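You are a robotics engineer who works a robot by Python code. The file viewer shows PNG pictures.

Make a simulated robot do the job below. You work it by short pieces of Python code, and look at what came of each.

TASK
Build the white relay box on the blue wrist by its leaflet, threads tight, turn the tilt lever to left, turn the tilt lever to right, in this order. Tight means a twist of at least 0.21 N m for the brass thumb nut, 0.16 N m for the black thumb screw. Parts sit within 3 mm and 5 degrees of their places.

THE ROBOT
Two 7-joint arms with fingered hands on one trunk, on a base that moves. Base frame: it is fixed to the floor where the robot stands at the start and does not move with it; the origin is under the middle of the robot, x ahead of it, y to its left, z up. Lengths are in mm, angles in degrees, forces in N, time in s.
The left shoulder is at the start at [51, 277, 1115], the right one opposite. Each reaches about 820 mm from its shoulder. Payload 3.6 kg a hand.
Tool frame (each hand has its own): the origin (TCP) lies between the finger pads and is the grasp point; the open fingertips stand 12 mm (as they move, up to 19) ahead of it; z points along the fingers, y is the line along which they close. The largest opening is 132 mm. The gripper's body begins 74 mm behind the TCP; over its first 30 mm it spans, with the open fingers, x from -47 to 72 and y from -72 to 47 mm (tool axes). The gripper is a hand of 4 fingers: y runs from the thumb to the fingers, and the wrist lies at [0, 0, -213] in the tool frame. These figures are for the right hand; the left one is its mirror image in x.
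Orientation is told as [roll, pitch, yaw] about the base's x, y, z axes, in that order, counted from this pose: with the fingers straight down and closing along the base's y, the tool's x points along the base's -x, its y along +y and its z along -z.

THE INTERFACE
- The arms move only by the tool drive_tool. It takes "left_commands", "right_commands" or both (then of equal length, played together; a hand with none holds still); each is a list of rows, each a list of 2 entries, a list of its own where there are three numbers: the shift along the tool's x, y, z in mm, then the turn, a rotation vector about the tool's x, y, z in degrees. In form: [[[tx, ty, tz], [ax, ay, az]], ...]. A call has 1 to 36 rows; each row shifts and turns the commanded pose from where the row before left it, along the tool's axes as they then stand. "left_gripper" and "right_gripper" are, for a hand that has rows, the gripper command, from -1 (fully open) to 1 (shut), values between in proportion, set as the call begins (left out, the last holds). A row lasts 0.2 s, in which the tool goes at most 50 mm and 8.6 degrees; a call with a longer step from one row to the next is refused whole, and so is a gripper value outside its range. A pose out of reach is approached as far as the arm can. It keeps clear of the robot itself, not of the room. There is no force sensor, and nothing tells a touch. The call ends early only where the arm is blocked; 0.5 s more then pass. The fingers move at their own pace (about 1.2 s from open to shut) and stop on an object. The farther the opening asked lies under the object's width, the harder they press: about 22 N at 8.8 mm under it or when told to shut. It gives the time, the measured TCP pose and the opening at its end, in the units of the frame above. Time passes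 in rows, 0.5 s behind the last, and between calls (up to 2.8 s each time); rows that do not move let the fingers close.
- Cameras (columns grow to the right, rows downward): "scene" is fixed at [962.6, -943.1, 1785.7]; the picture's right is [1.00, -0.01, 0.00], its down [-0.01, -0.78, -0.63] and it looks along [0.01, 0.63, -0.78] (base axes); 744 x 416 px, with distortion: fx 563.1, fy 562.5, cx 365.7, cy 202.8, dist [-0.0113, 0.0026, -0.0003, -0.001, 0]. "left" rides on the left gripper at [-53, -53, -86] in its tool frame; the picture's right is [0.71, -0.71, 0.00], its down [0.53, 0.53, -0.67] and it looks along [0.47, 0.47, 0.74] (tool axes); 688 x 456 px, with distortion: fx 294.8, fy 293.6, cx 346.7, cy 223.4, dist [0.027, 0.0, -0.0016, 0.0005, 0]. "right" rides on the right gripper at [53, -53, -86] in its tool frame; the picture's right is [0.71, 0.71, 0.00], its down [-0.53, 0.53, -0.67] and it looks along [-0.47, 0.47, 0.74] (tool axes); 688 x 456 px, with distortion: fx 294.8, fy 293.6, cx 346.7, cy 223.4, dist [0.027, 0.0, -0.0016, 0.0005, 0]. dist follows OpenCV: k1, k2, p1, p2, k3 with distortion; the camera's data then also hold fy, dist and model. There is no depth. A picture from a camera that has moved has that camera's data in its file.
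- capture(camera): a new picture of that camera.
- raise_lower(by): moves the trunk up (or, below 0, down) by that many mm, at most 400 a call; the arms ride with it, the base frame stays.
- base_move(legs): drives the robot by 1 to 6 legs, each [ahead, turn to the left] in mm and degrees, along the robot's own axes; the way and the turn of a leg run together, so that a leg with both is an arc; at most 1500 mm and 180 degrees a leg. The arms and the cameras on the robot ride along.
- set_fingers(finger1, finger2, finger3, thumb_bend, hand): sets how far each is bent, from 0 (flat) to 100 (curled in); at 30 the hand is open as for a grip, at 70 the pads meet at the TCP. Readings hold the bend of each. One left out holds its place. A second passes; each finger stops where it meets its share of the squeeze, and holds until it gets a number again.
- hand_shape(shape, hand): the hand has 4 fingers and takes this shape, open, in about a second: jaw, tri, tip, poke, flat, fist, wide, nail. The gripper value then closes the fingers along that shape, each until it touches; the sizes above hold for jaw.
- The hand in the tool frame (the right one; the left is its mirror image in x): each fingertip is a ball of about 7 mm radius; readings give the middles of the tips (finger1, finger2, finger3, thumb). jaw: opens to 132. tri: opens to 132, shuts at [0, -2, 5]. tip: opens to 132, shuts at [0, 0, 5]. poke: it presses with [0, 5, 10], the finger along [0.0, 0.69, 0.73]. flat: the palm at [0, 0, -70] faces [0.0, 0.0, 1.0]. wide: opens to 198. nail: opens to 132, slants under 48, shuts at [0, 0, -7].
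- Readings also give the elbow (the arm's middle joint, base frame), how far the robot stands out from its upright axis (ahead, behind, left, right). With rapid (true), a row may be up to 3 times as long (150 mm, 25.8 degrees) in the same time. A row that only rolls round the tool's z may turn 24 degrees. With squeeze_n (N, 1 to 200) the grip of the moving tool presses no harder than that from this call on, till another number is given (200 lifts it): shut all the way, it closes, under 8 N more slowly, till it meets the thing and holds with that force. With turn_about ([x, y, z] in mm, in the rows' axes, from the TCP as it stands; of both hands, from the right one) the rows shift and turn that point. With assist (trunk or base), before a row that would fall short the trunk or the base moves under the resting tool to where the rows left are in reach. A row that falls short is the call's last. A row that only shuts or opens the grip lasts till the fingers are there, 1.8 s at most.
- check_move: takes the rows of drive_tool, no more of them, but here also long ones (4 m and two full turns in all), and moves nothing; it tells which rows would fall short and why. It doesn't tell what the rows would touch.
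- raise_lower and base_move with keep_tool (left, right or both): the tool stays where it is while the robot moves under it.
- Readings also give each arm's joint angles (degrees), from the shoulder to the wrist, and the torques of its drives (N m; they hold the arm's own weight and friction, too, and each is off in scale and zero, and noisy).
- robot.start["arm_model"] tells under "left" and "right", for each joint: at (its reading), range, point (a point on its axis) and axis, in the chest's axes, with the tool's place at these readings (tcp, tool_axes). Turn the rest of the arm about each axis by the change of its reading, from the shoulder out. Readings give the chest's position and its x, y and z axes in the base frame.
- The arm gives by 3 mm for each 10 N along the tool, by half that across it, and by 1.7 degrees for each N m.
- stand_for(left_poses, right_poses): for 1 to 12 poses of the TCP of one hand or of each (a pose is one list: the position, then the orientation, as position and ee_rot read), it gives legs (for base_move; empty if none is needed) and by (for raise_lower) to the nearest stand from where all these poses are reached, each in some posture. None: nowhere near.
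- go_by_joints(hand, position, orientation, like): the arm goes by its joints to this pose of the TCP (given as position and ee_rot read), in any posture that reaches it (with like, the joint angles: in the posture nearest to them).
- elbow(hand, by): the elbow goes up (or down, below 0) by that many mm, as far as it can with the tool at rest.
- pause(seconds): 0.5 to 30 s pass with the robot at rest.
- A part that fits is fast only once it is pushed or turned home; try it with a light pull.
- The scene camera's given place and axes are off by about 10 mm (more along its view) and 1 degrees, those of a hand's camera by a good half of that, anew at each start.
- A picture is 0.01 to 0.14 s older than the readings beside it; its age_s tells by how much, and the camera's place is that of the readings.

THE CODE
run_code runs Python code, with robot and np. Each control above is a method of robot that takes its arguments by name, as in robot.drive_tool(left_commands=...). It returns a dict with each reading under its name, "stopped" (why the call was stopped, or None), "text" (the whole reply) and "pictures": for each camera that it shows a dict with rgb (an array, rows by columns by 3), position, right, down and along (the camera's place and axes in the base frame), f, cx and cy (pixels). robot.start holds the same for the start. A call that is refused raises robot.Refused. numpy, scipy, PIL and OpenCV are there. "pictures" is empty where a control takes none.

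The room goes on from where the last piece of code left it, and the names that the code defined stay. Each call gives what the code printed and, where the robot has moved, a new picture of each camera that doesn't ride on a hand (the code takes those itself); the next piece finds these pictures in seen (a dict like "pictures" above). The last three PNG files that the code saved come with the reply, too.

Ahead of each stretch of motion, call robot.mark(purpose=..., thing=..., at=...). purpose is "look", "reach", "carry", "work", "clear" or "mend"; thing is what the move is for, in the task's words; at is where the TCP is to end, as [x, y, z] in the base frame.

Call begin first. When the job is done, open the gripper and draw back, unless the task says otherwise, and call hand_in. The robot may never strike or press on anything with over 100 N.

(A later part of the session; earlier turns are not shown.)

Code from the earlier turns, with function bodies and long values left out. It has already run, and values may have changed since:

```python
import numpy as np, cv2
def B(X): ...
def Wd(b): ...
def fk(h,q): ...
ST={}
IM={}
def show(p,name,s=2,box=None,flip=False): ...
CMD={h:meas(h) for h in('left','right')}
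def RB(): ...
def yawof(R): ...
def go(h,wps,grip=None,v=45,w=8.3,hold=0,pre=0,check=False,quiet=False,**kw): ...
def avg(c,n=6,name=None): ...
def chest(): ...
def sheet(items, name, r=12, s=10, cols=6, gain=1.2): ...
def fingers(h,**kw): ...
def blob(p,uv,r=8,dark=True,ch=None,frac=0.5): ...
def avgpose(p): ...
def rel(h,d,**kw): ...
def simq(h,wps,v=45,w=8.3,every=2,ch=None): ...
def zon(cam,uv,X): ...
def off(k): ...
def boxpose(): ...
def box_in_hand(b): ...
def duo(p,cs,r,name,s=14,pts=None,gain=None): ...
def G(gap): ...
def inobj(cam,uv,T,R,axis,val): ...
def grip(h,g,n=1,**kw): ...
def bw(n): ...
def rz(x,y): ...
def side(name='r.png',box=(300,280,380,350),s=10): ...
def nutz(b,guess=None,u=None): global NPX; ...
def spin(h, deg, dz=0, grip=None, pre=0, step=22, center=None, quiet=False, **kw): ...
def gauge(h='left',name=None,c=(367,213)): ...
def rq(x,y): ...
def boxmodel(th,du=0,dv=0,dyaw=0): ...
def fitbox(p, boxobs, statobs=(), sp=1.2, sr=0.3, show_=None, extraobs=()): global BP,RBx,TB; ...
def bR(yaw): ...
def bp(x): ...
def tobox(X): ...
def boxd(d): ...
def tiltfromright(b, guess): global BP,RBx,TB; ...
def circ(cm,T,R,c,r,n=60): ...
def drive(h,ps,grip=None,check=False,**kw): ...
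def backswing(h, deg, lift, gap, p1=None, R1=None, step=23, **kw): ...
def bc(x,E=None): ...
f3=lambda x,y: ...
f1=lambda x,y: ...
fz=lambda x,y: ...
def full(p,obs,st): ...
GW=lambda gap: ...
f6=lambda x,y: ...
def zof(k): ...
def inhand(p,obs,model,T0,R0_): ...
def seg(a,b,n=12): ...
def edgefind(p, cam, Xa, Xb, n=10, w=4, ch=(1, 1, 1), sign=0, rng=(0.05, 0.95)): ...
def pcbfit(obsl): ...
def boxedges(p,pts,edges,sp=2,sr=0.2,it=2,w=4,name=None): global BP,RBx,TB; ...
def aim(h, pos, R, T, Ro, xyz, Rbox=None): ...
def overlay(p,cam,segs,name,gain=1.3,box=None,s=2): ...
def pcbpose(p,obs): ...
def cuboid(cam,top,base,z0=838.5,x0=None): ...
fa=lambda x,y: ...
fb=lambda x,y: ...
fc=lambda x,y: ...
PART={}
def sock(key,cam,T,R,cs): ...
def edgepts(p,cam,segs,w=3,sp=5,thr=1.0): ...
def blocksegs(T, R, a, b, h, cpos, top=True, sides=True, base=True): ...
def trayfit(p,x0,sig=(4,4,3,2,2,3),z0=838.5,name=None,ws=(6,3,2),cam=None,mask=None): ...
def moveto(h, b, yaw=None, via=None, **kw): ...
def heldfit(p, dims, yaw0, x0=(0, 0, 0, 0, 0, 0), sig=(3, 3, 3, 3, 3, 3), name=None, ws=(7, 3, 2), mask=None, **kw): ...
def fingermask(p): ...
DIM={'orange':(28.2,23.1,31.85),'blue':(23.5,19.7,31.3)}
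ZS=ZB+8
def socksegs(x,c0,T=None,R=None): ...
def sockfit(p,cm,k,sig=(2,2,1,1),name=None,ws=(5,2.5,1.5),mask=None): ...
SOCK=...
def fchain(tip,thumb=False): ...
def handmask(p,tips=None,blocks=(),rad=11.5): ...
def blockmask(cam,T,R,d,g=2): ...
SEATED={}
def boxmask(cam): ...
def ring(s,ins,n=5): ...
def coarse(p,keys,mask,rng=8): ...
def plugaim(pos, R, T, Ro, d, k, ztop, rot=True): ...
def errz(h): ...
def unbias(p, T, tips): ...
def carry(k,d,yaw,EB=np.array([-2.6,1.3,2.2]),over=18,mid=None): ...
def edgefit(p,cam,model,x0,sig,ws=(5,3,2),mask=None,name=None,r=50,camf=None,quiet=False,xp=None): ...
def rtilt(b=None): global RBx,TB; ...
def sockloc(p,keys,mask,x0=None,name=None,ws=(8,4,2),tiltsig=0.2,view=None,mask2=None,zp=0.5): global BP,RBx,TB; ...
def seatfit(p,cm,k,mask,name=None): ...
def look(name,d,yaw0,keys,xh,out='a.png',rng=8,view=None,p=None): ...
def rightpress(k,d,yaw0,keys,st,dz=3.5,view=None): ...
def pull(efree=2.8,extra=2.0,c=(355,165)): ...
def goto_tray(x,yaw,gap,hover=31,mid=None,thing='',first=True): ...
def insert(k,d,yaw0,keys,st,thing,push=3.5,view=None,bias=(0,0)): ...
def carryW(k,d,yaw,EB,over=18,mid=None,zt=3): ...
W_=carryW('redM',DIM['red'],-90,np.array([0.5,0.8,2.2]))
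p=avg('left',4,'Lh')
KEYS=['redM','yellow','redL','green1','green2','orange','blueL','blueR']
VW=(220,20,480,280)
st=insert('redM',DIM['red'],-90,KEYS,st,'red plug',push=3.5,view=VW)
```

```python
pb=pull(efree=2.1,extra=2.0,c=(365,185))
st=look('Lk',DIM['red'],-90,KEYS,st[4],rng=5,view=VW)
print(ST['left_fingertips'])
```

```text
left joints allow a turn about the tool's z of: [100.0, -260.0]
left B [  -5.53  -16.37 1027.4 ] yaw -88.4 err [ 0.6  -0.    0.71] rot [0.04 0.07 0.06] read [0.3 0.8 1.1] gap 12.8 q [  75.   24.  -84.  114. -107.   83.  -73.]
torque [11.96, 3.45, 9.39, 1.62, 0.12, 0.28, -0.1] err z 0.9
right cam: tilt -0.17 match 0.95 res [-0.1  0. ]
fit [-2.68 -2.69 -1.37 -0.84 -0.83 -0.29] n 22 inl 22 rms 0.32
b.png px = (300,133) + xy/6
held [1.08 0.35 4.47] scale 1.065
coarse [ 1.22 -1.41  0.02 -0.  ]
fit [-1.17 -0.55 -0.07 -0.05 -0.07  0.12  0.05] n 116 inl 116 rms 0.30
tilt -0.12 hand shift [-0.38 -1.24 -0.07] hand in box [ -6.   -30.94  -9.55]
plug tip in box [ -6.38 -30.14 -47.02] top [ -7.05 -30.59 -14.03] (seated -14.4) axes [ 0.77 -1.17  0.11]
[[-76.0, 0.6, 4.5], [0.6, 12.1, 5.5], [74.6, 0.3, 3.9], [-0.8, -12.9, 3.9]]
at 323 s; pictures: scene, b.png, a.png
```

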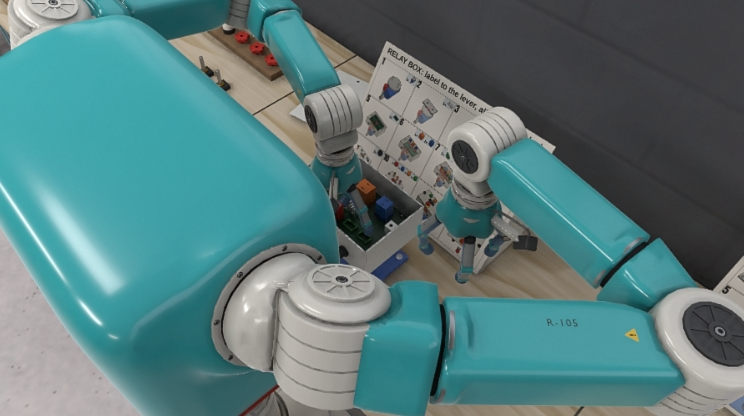

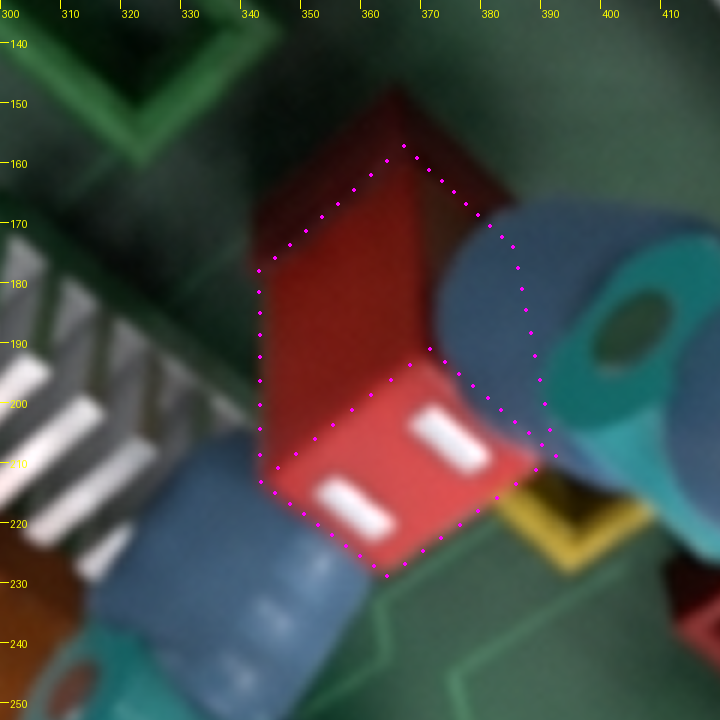

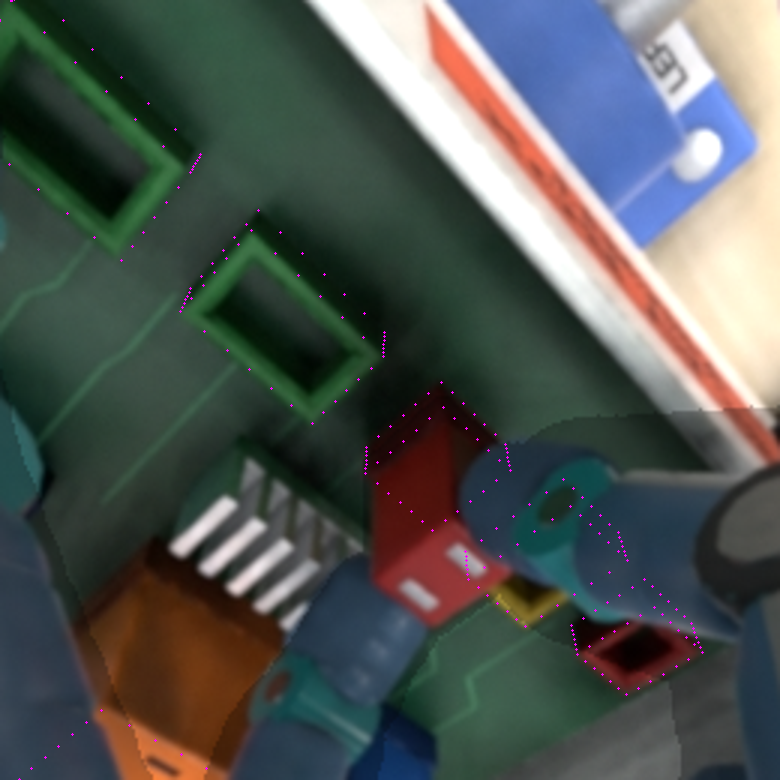

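```python
pa=IM['Lk']
r=rel('left',boxd([0,0,2.0]),v=7);print('torque',ST['left_joint torques'],'err z %.1f'%errz('left'),ST['left_fingertips']);pb=avg('left',4,'Lk2')
sheet([('press',IM['Lj'],(365,185)),('pull1',pa,(365,185)),('pull2',pb,(365,185))],'b.png',r=50,s=5,cols=3)
```

```text
left joints allow a turn about the tool's z of: [100.0, -260.0]
left B [  -5.79  -16.44 1028.79] yaw -88.4 err [ 0.35 -0.08  0.1 ] rot [0.14 0.06 0.01] read [-0.2 -0.7 -0.5] gap 12.5 q [  75.   24.  -84.  114. -107.   83.  -73.]
torque [12.35, 2.68, 10.48, 1.69, 0.19, 0.17, -0.18] err z -0.2 [[-76.0, 0.6, 4.5], [-0.6, 12.7, 4.8], [74.6, 0.3, 3.9], [-0.8, -12.9, 3.9]]
at 324 s; pictures: scene, b.png
```

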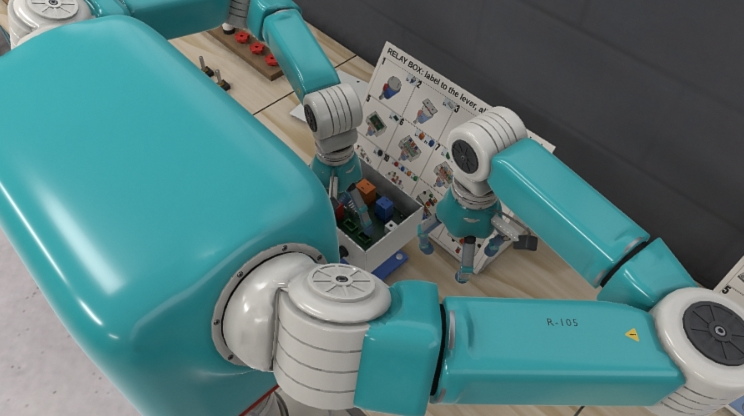

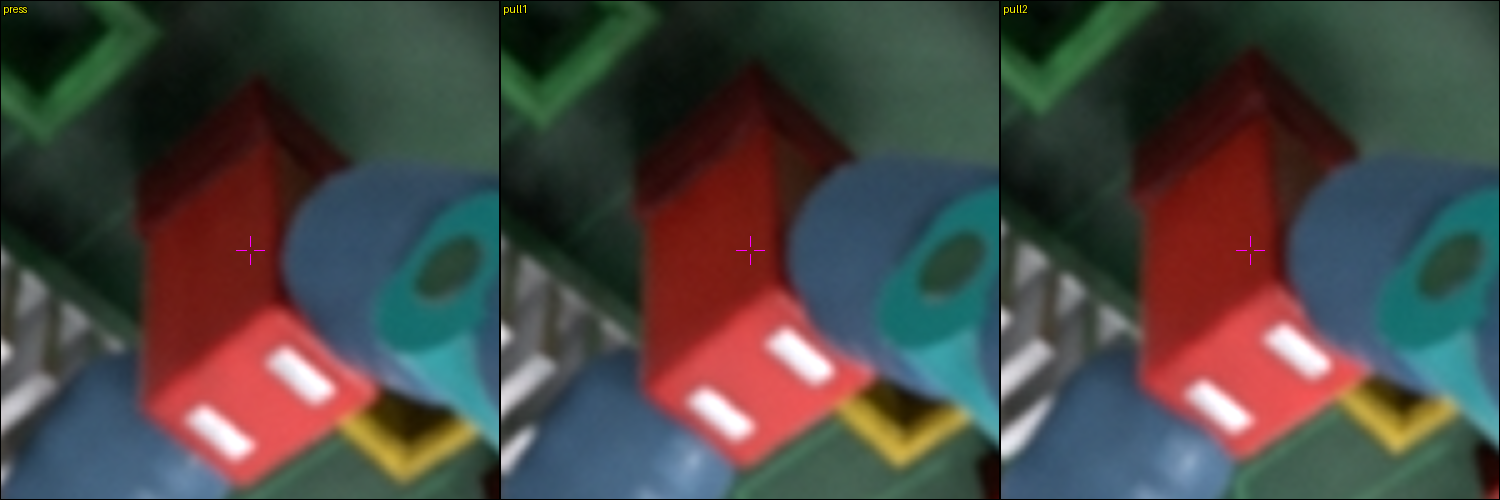

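```python
c0=B(CMD['left'][0])
r=go('left',[(c0+boxd([-0.3,0,-8]),None,5),(c0+boxd([-1.0,0,-14.8]),None,3.5)]);print('torque',ST['left_joint torques'],'err z %.1f'%errz('left'),ST['left_fingertips'])
rtilt();pc=avg('left',4,'Lk3')
sheet([('press',IM['Lj'],(365,185)),('pull2',pb,(365,185)),('press2',pc,(365,185))],'b.png',r=50,s=5,cols=3)
b=avg('right',4);show(b['rgb']*1.5,'c.png',8,(270,250,410,370),flip=True)
```

```text
left joints allow a turn about the tool's z of: [100.0, -260.0]
left B [  -5.42  -16.02 1023.92] yaw -88.4 err [ 1.69  0.37 10.03] rot [ 0.41 -0.27 -0.02] read [ 1.1  0.5 10.7] gap 14.2 q [  75.   24.  -84.  114. -108.   82.  -74.]
torque [7.27, 3.94, 1.01, 0.29, -0.09, 0.1, -0.06] err z 10.4 [[-76.0, 0.6, 4.5], [0.3, 11.0, 4.4], [74.6, 0.3, 3.9], [0.0, -11.8, 4.1]]
right cam: tilt -0.07 match 0.94 res [ 0.4 -0. ]
at 325 s; pictures: scene, b.png, c.png
```

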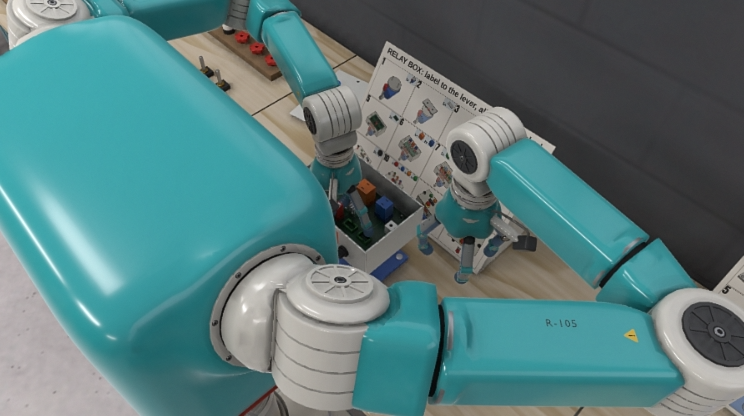

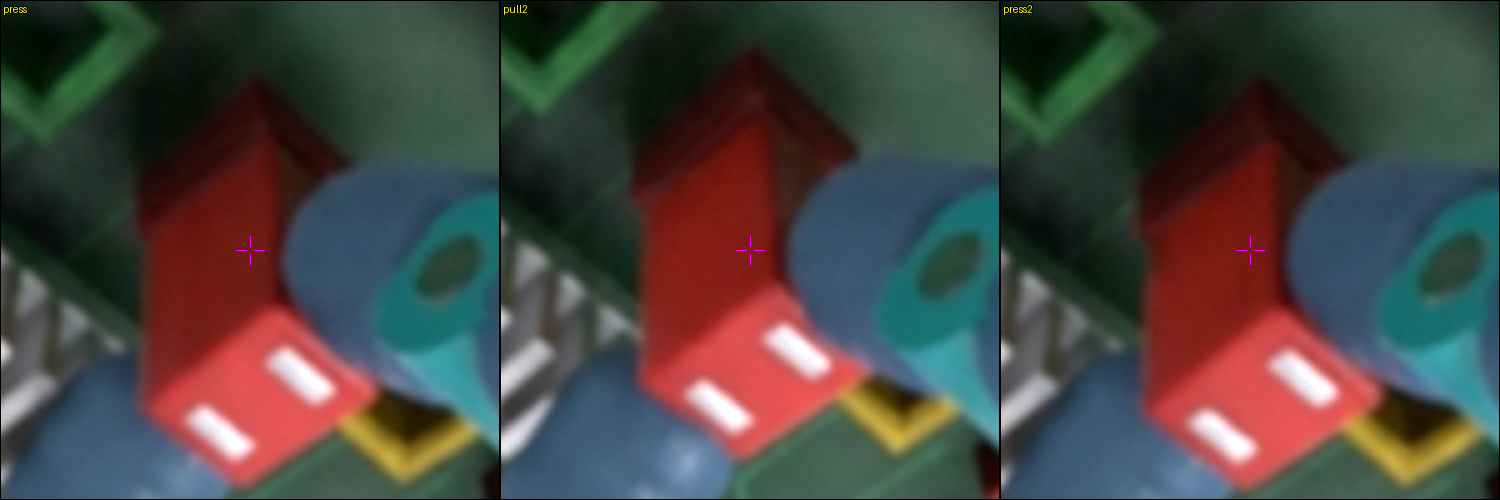

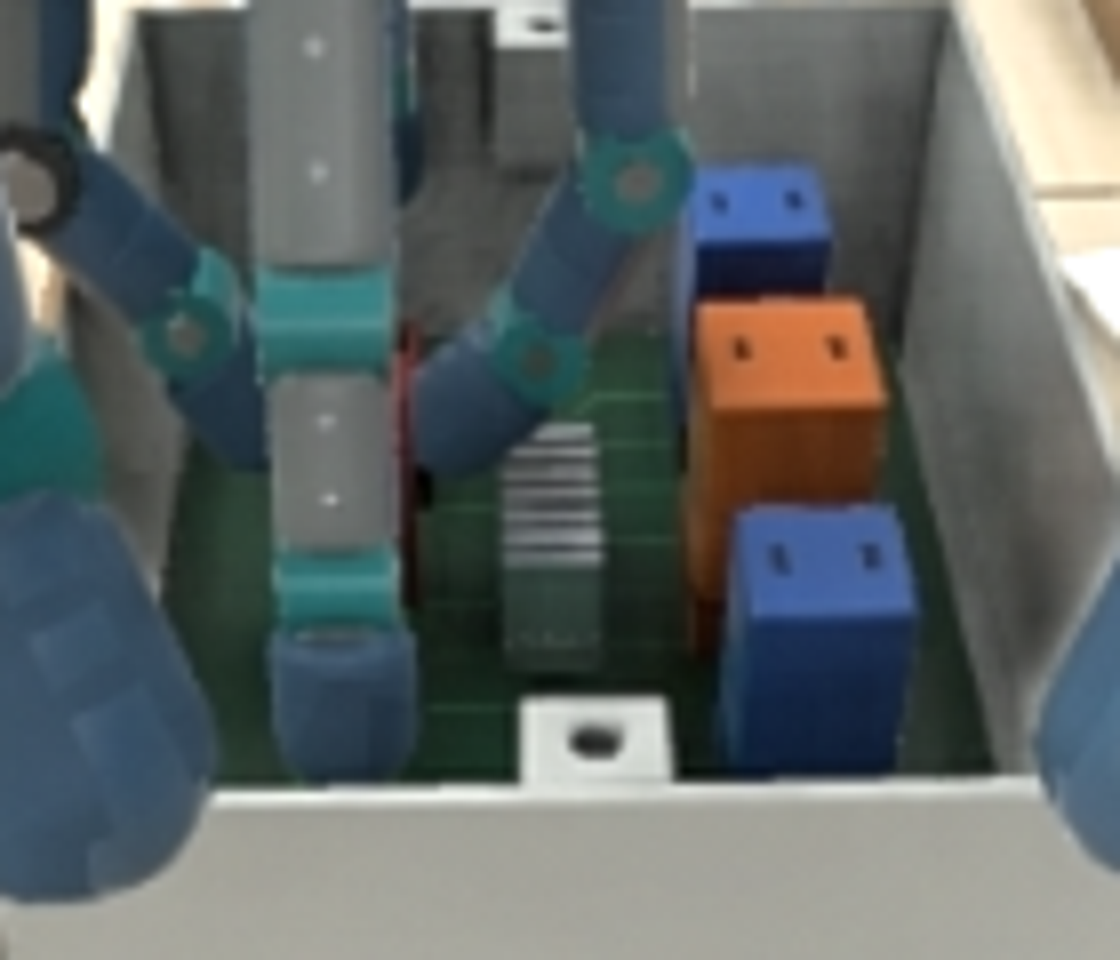

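```python
from PIL import Image
def enh(p,c,r=22,s=11,lo=None,hi=None,ch=None):
    a=np.asarray(p['rgb'],np.float32)[c[1]-r:c[1]+r,c[0]-r:c[0]+r]
    a=np.sqrt(a.clip(0));lo=np.percentile(a,1) if lo is None else lo;hi=np.percentile(a,99) if hi is None else hi
    return cv2.resize(((a-lo)/(hi-lo)*255).clip(0,255).astype(np.uint8),None,fx=s,fy=s,interpolation=cv2.INTER_CUBIC)
pc=avg('left',12,'Lk3')
ims=[enh(IM[k],(362,165),lo=2,hi=10) for k in('Lj','Lk','Lk2','Lk3')]
Image.fromarray(np.vstack([np.hstack(ims[:2]),np.hstack(ims[2:])])).save('a.png')
```

```text
at 325 s; pictures: a.png
```

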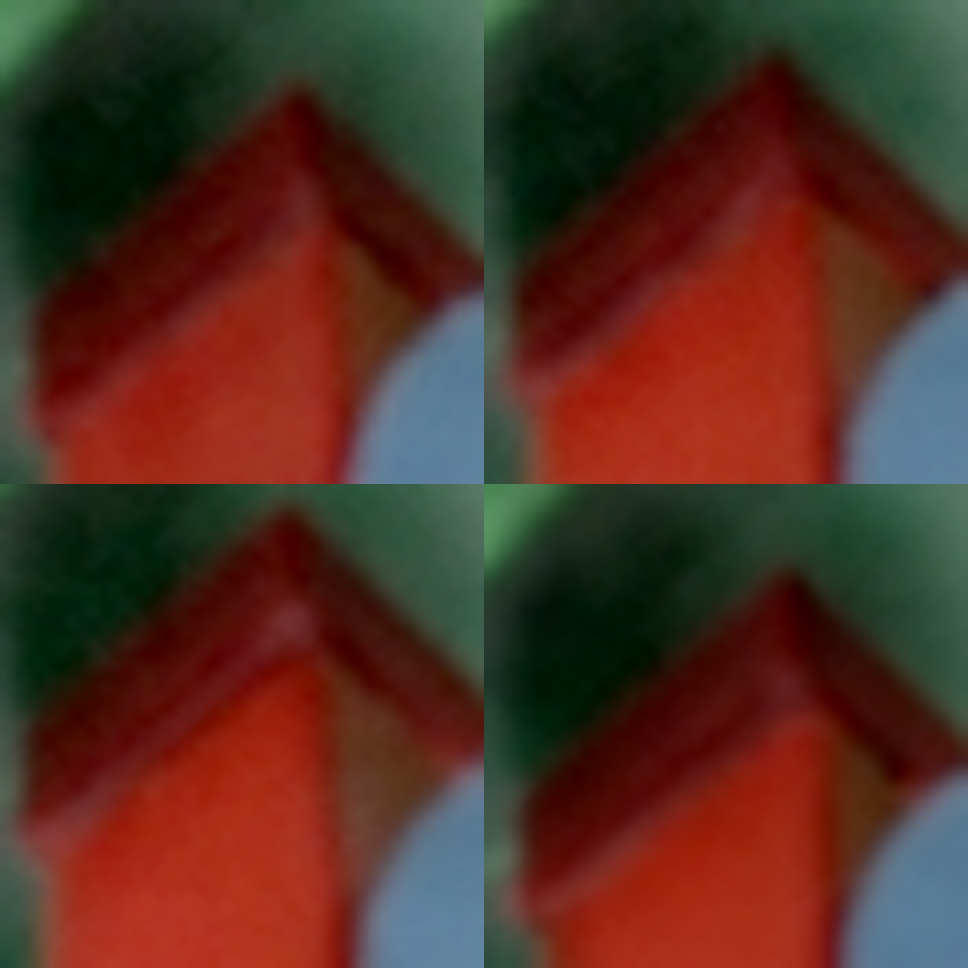

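```python
c1=B(CMD['left'][0])
r=go('left',[(c0+boxd([0,0,-4]),None,6),(c0,None,4)]);print('torque',ST['left_joint torques'],'err z %.1f'%errz('left'),ST['left_fingertips'])
pd=avg('left',8,'Lk4')
sheet([('press2',pc,(365,185)),('pull2',pb,(365,185)),('pull3',pd,(365,185))],'b.png',r=50,s=5,cols=3)
Image.fromarray(np.hstack([enh(IM[k],(362,165),lo=2,hi=10) for k in('Lk2','Lk4')])).save('a.png')
```

```text
left joints allow a turn about the tool's z of: [100.0, -260.0]
left B [  -5.92  -17.37 1028.1 ] yaw -88.4 err [ 0.22 -1.01 -0.59] rot [0.1  0.06 0.04] read [ 0.6 -0.3 -0.2] gap 12.5 q [  75.   24.  -84.  114. -107.   83.  -73.]
torque [12.36, 2.94, 10.48, 2.51, 0.26, 0.19, -0.08] err z -0.4 [[-76.0, 0.6, 4.5], [-0.6, 11.5, 4.7], [74.6, 0.3, 3.9], [-0.2, -12.3, 3.9]]
at 326 s; pictures: scene, b.png, a.png
```

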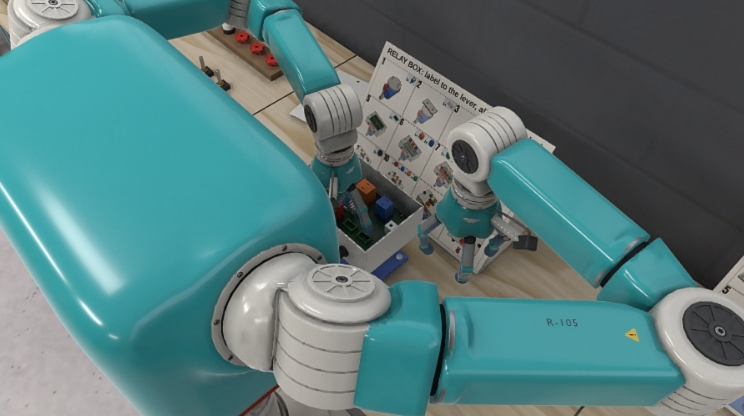

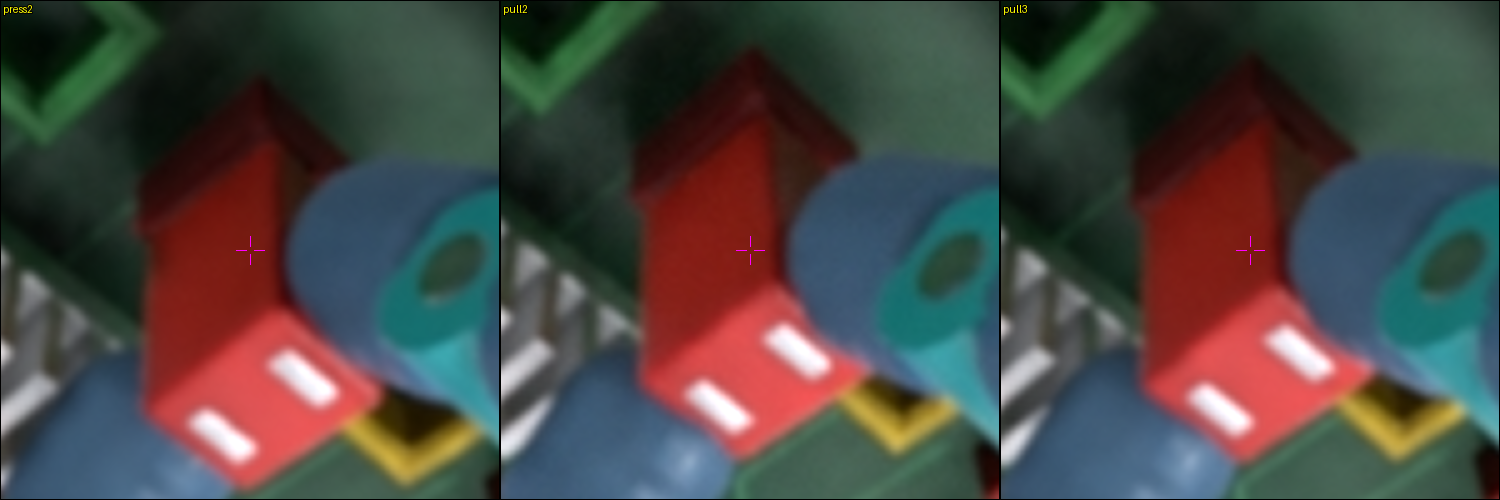

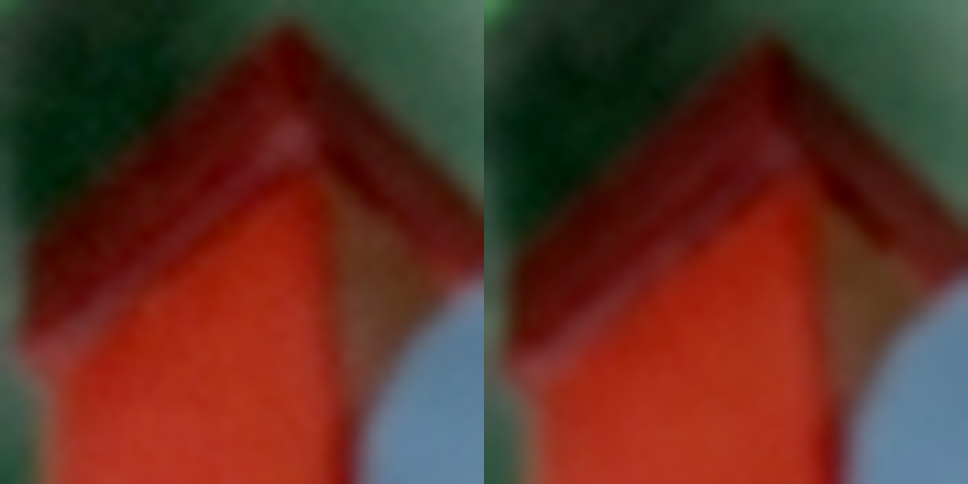

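```python
def jac(h,q=None):
    q=np.array(ST[h+'_joint angles'] if q is None else q,float);c,C=chest();p0,R0_,_=fk(h,q);J=[]
    for i in range(7):
        d=q.copy();d[i]+=0.01;J.append(RB().T@C@(fk(h,d)[0]-p0)/np.radians(0.01)/1000)
    return np.array(J)
J=jac('left');print(J.round(3))
TQ={'press2':[7.27,3.94,1.01,0.29,-0.09,0.1,-0.06],'pull1':[11.96,3.45,9.39,1.62,0.12,0.28,-0.1],'pull2':[12.35,2.68,10.48,1.69,0.19,0.17,-0.18],'pull3':[12.36,2.94,10.48,2.51,0.26,0.19,-0.08]}
sg=np.array([.15,.15,.15,.15,.06,.06,.06])
def force(dt,J): return np.linalg.lstsq(J/sg[:,None],np.array(dt)/sg,rcond=None)[0]
for k in TQ:print(k,force(np.array(TQ[k])-TQ['press2'],J).round(1))
print('first press',force([-2.11,0.01,-4.78,-0.65,0.02,-0.05,0.03],J).round(1))
```

```text
Traceback (most recent call last):
  File "code195", line 6, in <module>
    J=jac('left');print(J.round(3))
  File "code195", line 2, in jac
    q=np.array(ST[h+'_joint angles'] if q is None else q,float);c,C=chest();p0,R0_,_=fk(h,q);J=[]
                                                                            ^^^^^^^^
ValueError: too many values to unpack (expected 3)
at 326 s; pictures: none, as the robot has not moved
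```

```python
def jac(h,q=None):
    q=np.array(ST[h+'_joint angles'] if q is None else q,float);c,C=chest();p0=fk(h,q)[0];J=[]
    for i in range(7):
        d=q.copy();d[i]+=0.01;J.append(RB().T@C@(fk(h,d)[0]-p0)/np.radians(0.01)/1000)
    return np.array(J)
J=jac('left');print(J.round(3))
TQ={'press2':[7.27,3.94,1.01,0.29,-0.09,0.1,-0.06],'pull1':[11.96,3.45,9.39,1.62,0.12,0.28,-0.1],'pull2':[12.35,2.68,10.48,1.69,0.19,0.17,-0.18],'pull3':[12.36,2.94,10.48,2.51,0.26,0.19,-0.08]}
sg=np.array([.15,.15,.15,.15,.06,.06,.06])
def force(dt,J): return np.linalg.lstsq(J/sg[:,None],np.array(dt)/sg,rcond=None)[0]
for k in TQ:print(k,force(np.array(TQ[k])-TQ['press2'],J).round(1))
print('first press',force([-2.11,0.01,-4.78,-0.65,0.02,-0.05,0.03],J).round(1))
```

```text
[[ 0.08  0.24  0.26]
 [-0.32  0.33  0.01]
 [ 0.26  0.12  0.29]
 [ 0.02 -0.32  0.08]
 [-0.06 -0.2  -0.  ]
 [-0.2   0.06 -0.  ]
 [-0.    0.    0.  ]]
press2 [0. 0. 0.]
pull1 [ 0.1 -0.9 24. ]
pull2 [ 1.  -1.4 26.4]
pull3 [ 0.4 -2.1 27.5]
first press [ -0.4   0.  -12.3]
at 326 s; pictures: none, as the robot has not moved
```

```python
r=rel('left',boxd([0,0,1.7]),v=4);print('torque',ST['left_joint torques'],'err z %.1f'%errz('left'),ST['left_fingertips'])
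pe=avg('left',8,'Lk5')
sheet([('press2',pc,(365,185)),('pull3',pd,(365,185)),('pull4',pe,(365,185))],'b.png',r=50,s=5,cols=3)
Image.fromarray(np.hstack([enh(IM[k],(362,165),r=26,s=9,lo=2,hi=10) for k in('Lk2','Lk4','Lk5')])).save('a.png')
```

```text
left joints allow a turn about the tool's z of: [100.0, -260.0]
left B [  -6.14  -16.5  1029.62] yaw -88.5 err [ 0.   -0.13 -0.78] rot [ 0.14 -0.01 -0.04] read [0.8 0.2 0. ] gap 12.1 q [  75.   24.  -84.  115. -106.   83.  -73.]
torque [12.61, 3.76, 10.67, 2.24, 0.24, 0.21, -0.13] err z -0.4 [[-76.0, 0.6, 4.5], [0.3, 12.3, 5.7], [74.6, 0.3, 3.9], [-0.2, -12.3, 3.9]]
at 327 s; pictures: scene, b.png, a.png
```

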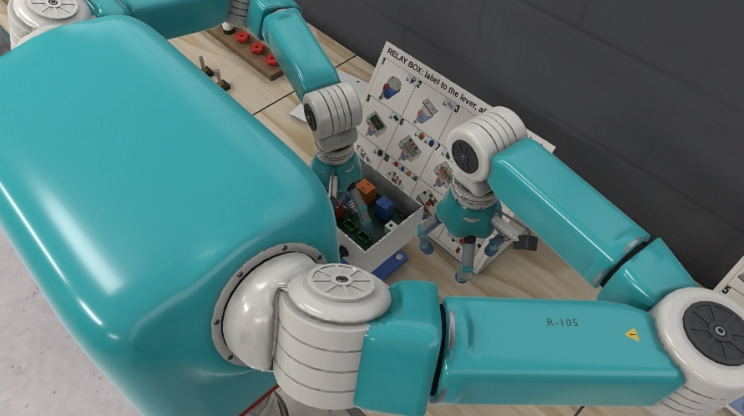

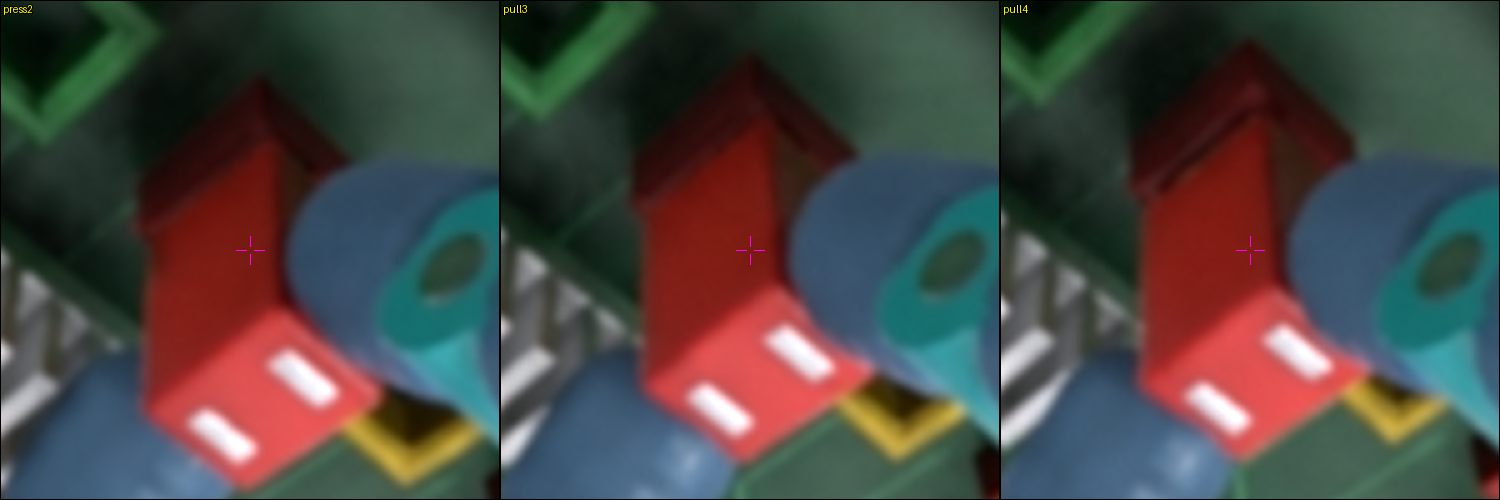

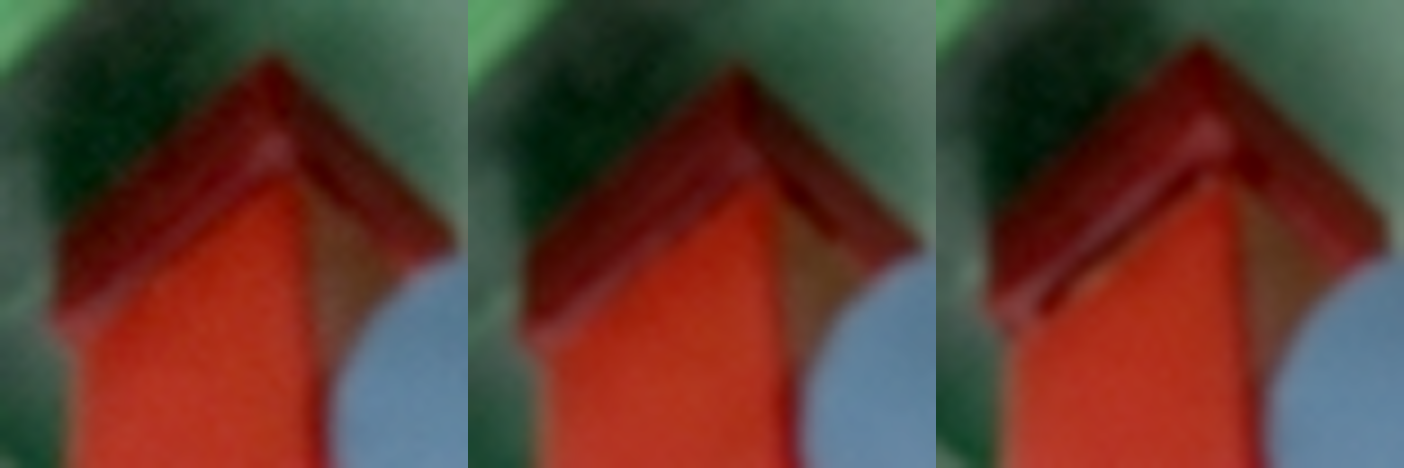

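```python
LOG=[]
def rec(name,c=(360,217)):
    p=avg('left',6,name);q=blob(p,np.array(c,float),r=6);row=dict(n=name,z=B(avgpose(p)[0])[2],cmd=B(CMD['left'][0])[2],err=errz('left'),tq=np.array(ST['left_joint torques']),mark=q)
    LOG.append(row);print(name,'z %.2f cmd %.2f err %.2f'%(row['z'],row['cmd'],row['err']),row['tq'],np.round(q,2));return p
r=rel('left',boxd([0,0,9.0]),v=3)
p=rec('Lu');print(ST['left_fingertips'])
sheet([('pull4',pe,(365,185)),('clear',p,(365,185)),('hover',IM['Li'],(365,185))],'b.png',r=50,s=5,cols=3)
```

```text
left joints allow a turn about the tool's z of: [100.0, -260.0]
left B [  -6.73  -16.76 1041.76] yaw -88.4 err [-0.57 -0.39  2.37] rot [0.17 0.06 0.05] read [-0.9  0.4  2.5] gap 12.3 q [  76.   24.  -83.  115. -105.   84.  -73.]
Lu z 1041.76 cmd 1039.39 err 2.44 [10.92  3.34  7.63  1.77  0.17  0.14 -0.08] [359.53 212.86]
[[-76.0, 0.6, 4.5], [0.8, 10.8, 5.4], [74.6, 0.3, 3.9], [-0.2, -12.3, 3.9]]
at 328 s; pictures: scene, b.png
```

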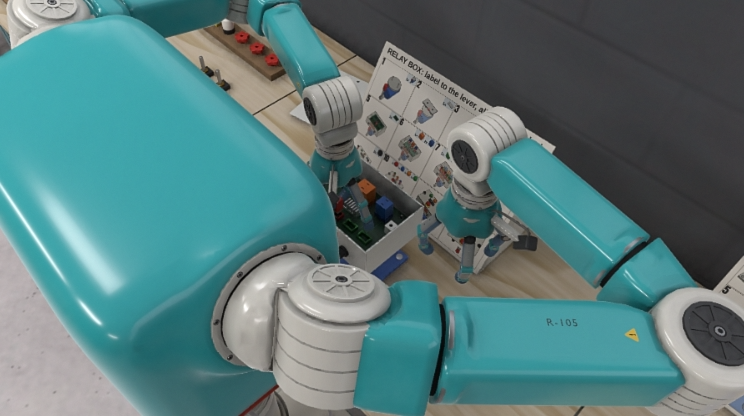

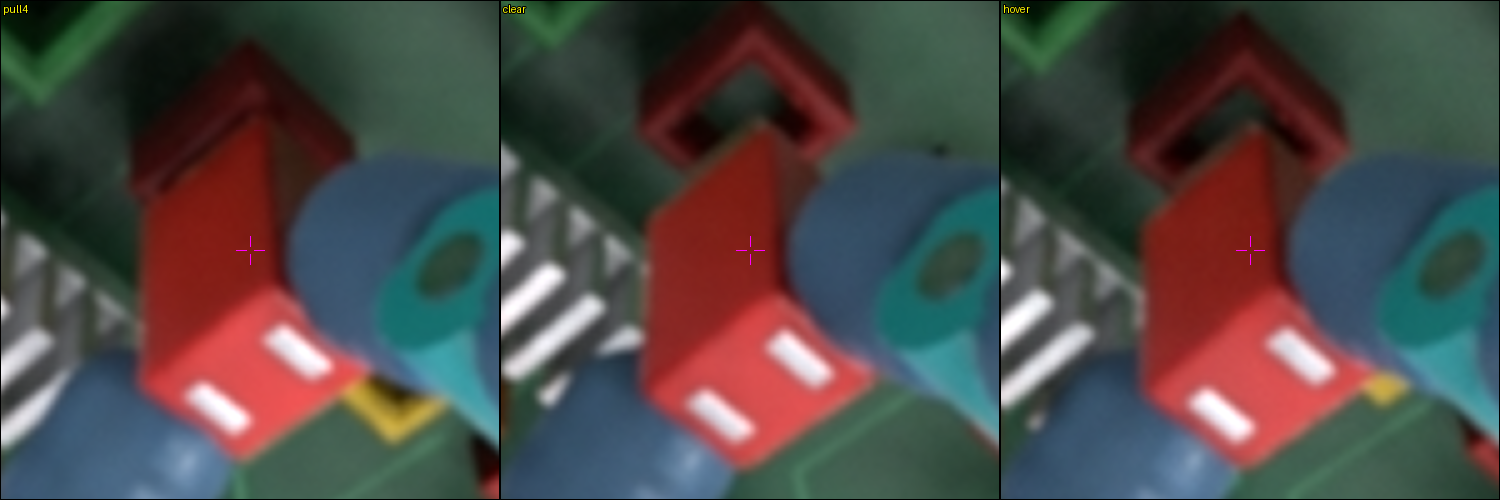

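```python
st=look('Lu',DIM['red'],-90,KEYS,(0,0,2,0,0,0),rng=5,view=VW,p=p)
pos,R,To,Ro,xh=st
tip=tobox(pos+R@(To+Ro@[0,0,-33]));top=tobox(pos+R@To);e=np.array(SOCK['redM'][:2])-(0.65*tip[:2]+0.35*top[:2]);print(e)
assert np.abs(e).max()<2
c0=B(CMD['left'][0]);dz=c0[2]-1016.0
r=go('left',[(c0+boxd([*(e*0.8),-4]),None,4),(c0+boxd([*(e*0.8),-dz+6]),None,4.5),(c0+boxd([e[0]*0.8-0.7,e[1]*0.8,-dz]),None,3)])
p=rec('Lj2');rtilt()
sheet([('press2',pc,(365,185)),('now',p,(365,185))],'b.png',r=50,s=6,cols=2)
```

```text
fit [-1.18 -1.23  0.58  1.2   0.53 -0.25] n 19 inl 19 rms 0.26
b.png px = (302,134) + xy/6
held [0.33 0.   2.92] scale 1.026
coarse [ 1.44  0.   -0.   -2.  ]
fit [-0.1  -0.71 -0.25 -0.07 -0.1   0.21  0.06] n 131 inl 128 rms 0.31
tilt -0.01 hand shift [ 0.46 -0.55 -0.25] hand in box [ -6.62 -30.63   4.6 ]
plug tip in box [ -6.93 -31.28 -31.31] top [ -6.92 -30.63   1.68] (seated -14.4) axes [-1.13  0.02  0.15]
[0.43 0.15]
left joints allow a turn about the tool's z of: [100.0, -260.0]
left B [  -5.21  -15.74 1024.38] yaw -88.5 err [1.3  0.52 8.38] rot [ 0.26 -0.11 -0.05] read [1.2 2.  8. ] gap 14.2 q [  75.   24.  -84.  114. -107.   82.  -73.]
Lj2 z 1024.38 cmd 1016.00 err 8.19 [ 7.66  2.79  1.76  0.58 -0.14  0.03 -0.04] [358.17 214.05]
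right cam: tilt -0.07 match 0.93 res [ 0.4 -0. ]
at 329 s; pictures: scene, a.png, b.png
```

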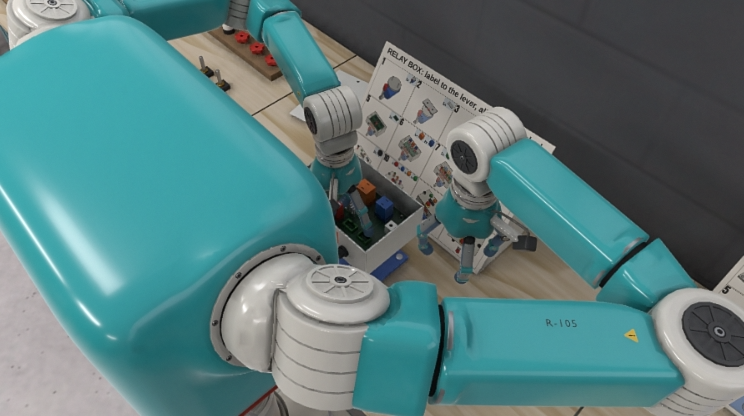

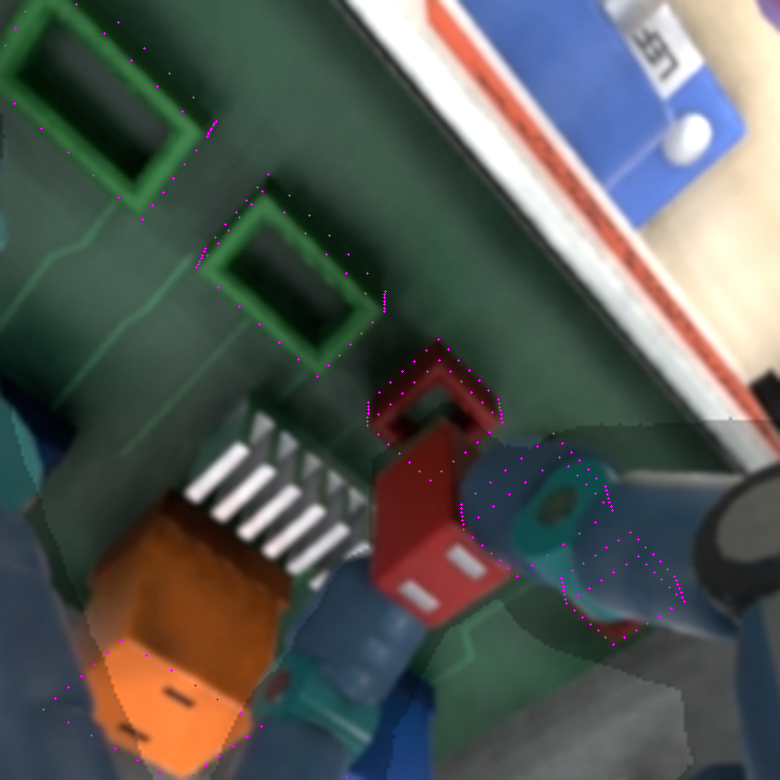

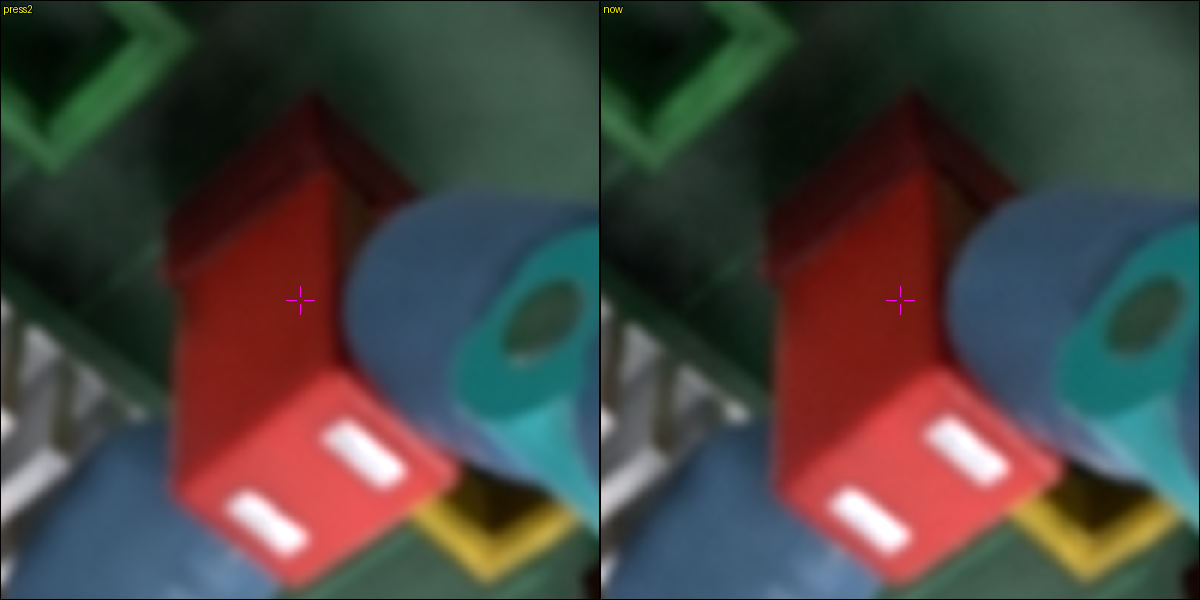

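```python
c0=B(CMD['left'][0])
r=go('left',[(c0+boxd([0.7,0,1026.3-c0[2]]),None,5)])
p2=rec('Lk');
sheet([('press',p,(365,185)),('pull',p2,(365,185))],'b.png',r=50,s=6,cols=2)
Image.fromarray(np.hstack([enh(IM[k],(362,165),r=26,s=9,lo=2,hi=10) for k in('Lj2','Lk')])).save('a.png')
```

```text
left joints allow a turn about the tool's z of: [100.0, -260.0]
left B [  -6.14  -15.34 1027.18] yaw -88.4 err [-0.32  0.89  0.88] rot [0.08 0.12 0.06] read [-0.1  0.7  0.6] gap 13.6 q [  75.   24.  -84.  114. -107.   83.  -73.]
Lk z 1027.18 cmd 1026.30 err 0.74 [11.76  3.02  8.75  1.42 -0.07  0.32 -0.12] [359.52 212.9 ]
at 330 s; pictures: scene, b.png, a.png
```

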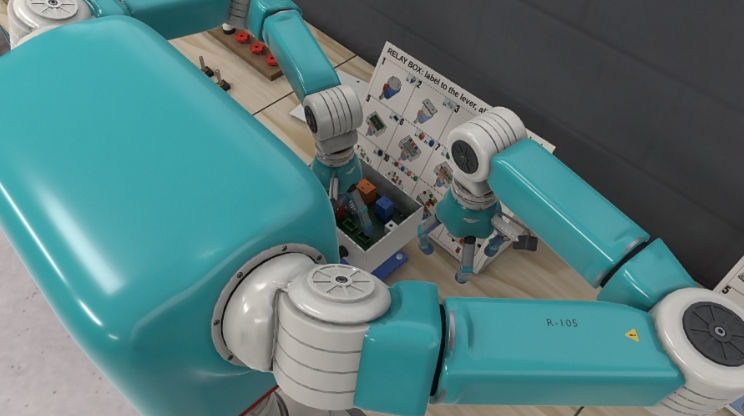

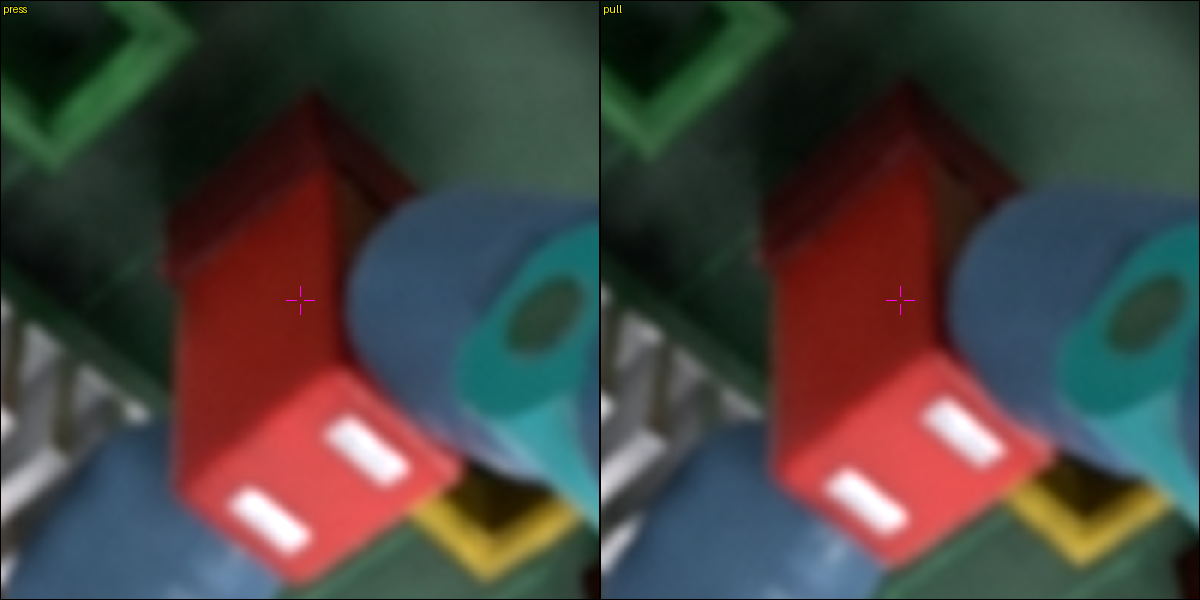

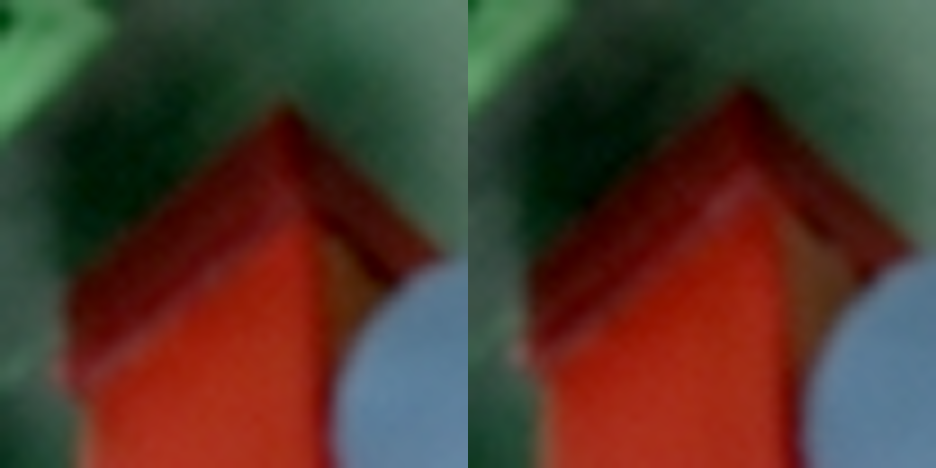

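```python
SEATED['redM']=DIM['red']
def leave(thing,f2=60,th=64):
    c0=B(CMD['left'][0]);robot.mark(purpose='clear',thing=thing,at=[float(v) for v in CMD['left'][0]+[0,0,45]])
    fingers('left',finger2=f2,thumb_bend=th)
    return c0
def totray(x,thing,gap,mid=None,hover=30,E=np.array([0.7,0.7,0.8]),yaw=-88,lift=True,**kw):
    c0=B(CMD['left'][0]);y0=yawof(CMD['left'][1]);top=838.5+x[5]
    if lift: go('left',[(c0+boxd([0,0.6,8]),None,8),(c0+boxd([-2,2,46]),None,38)],quiet=True);IM['Lafter']=avg('left',4);IM['tipsafter']=ST['left_fingertips']
    robot.mark(purpose='reach',thing=thing,at=[float(v) for v in Wd((x[0],x[1],top+2))])
    t=np.array([x[0],x[1],top+hover])-E
    W_=mid or [((min(c0[0]-60,-100),2,1086),y0),((-232,16,1066),y0),((t[0]*0.7-78,t[1]+14,985),yaw)]
    r=go('left',W_+[(t+[1,0,28],yaw,42),(t,yaw,28)],grip=None if gap is None else G(gap),**kw);p=avg('left',4,'Lt');print(ST['left_bend'],ST['left_fingertips'])
    show(p['rgb']*1.3,'a.png',2)
    return trayfit(p,x,sig=(3,3,2,.4,.4,.8),name='c.png',mask=handmask(p),ws=(5,3,2))
leave('red plug')
X=totray(PART['red2'],'red plug',30)
show(IM['Lafter']['rgb']*1.6,'b.png',3,(200,20,500,300))
```

```text
left bend [27.0, 62.0, 28.0, 64.0] tips [[-76.0, 0.6, 4.5], [-0.5, 19.8, 5.2], [74.6, 0.3, 3.9], [0.2, -16.5, 6.3]] gap 62.4
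left joints allow a turn about the tool's z of: [100.0, -250.0]
left joints allow a turn about the tool's z of: [100.0, -330.0]
left B [-287.28   -7.43  894.44] yaw -88.0 err [0.17 0.38 1.81] rot [ 0.26 -0.1  -0.02] read [0.1 0.1 2.6] gap 30.3 q [  48.   66.  -89.  118. -124.   60. -106.]
[9.0, 61.0, 5.0, 61.0] [[-91.8, 1.0, -5.9], [-0.1, 21.0, 4.9], [96.2, -0.2, -10.0], [-0.1, -21.8, 5.6]]
fit [-286.19   -7.27    2.47   12.04   15.     25.06] n 36 inl 35 rms 0.18
c.png px = (312,111) + xy/8
at 336 s; pictures: scene, a.png, c.png, b.png
```

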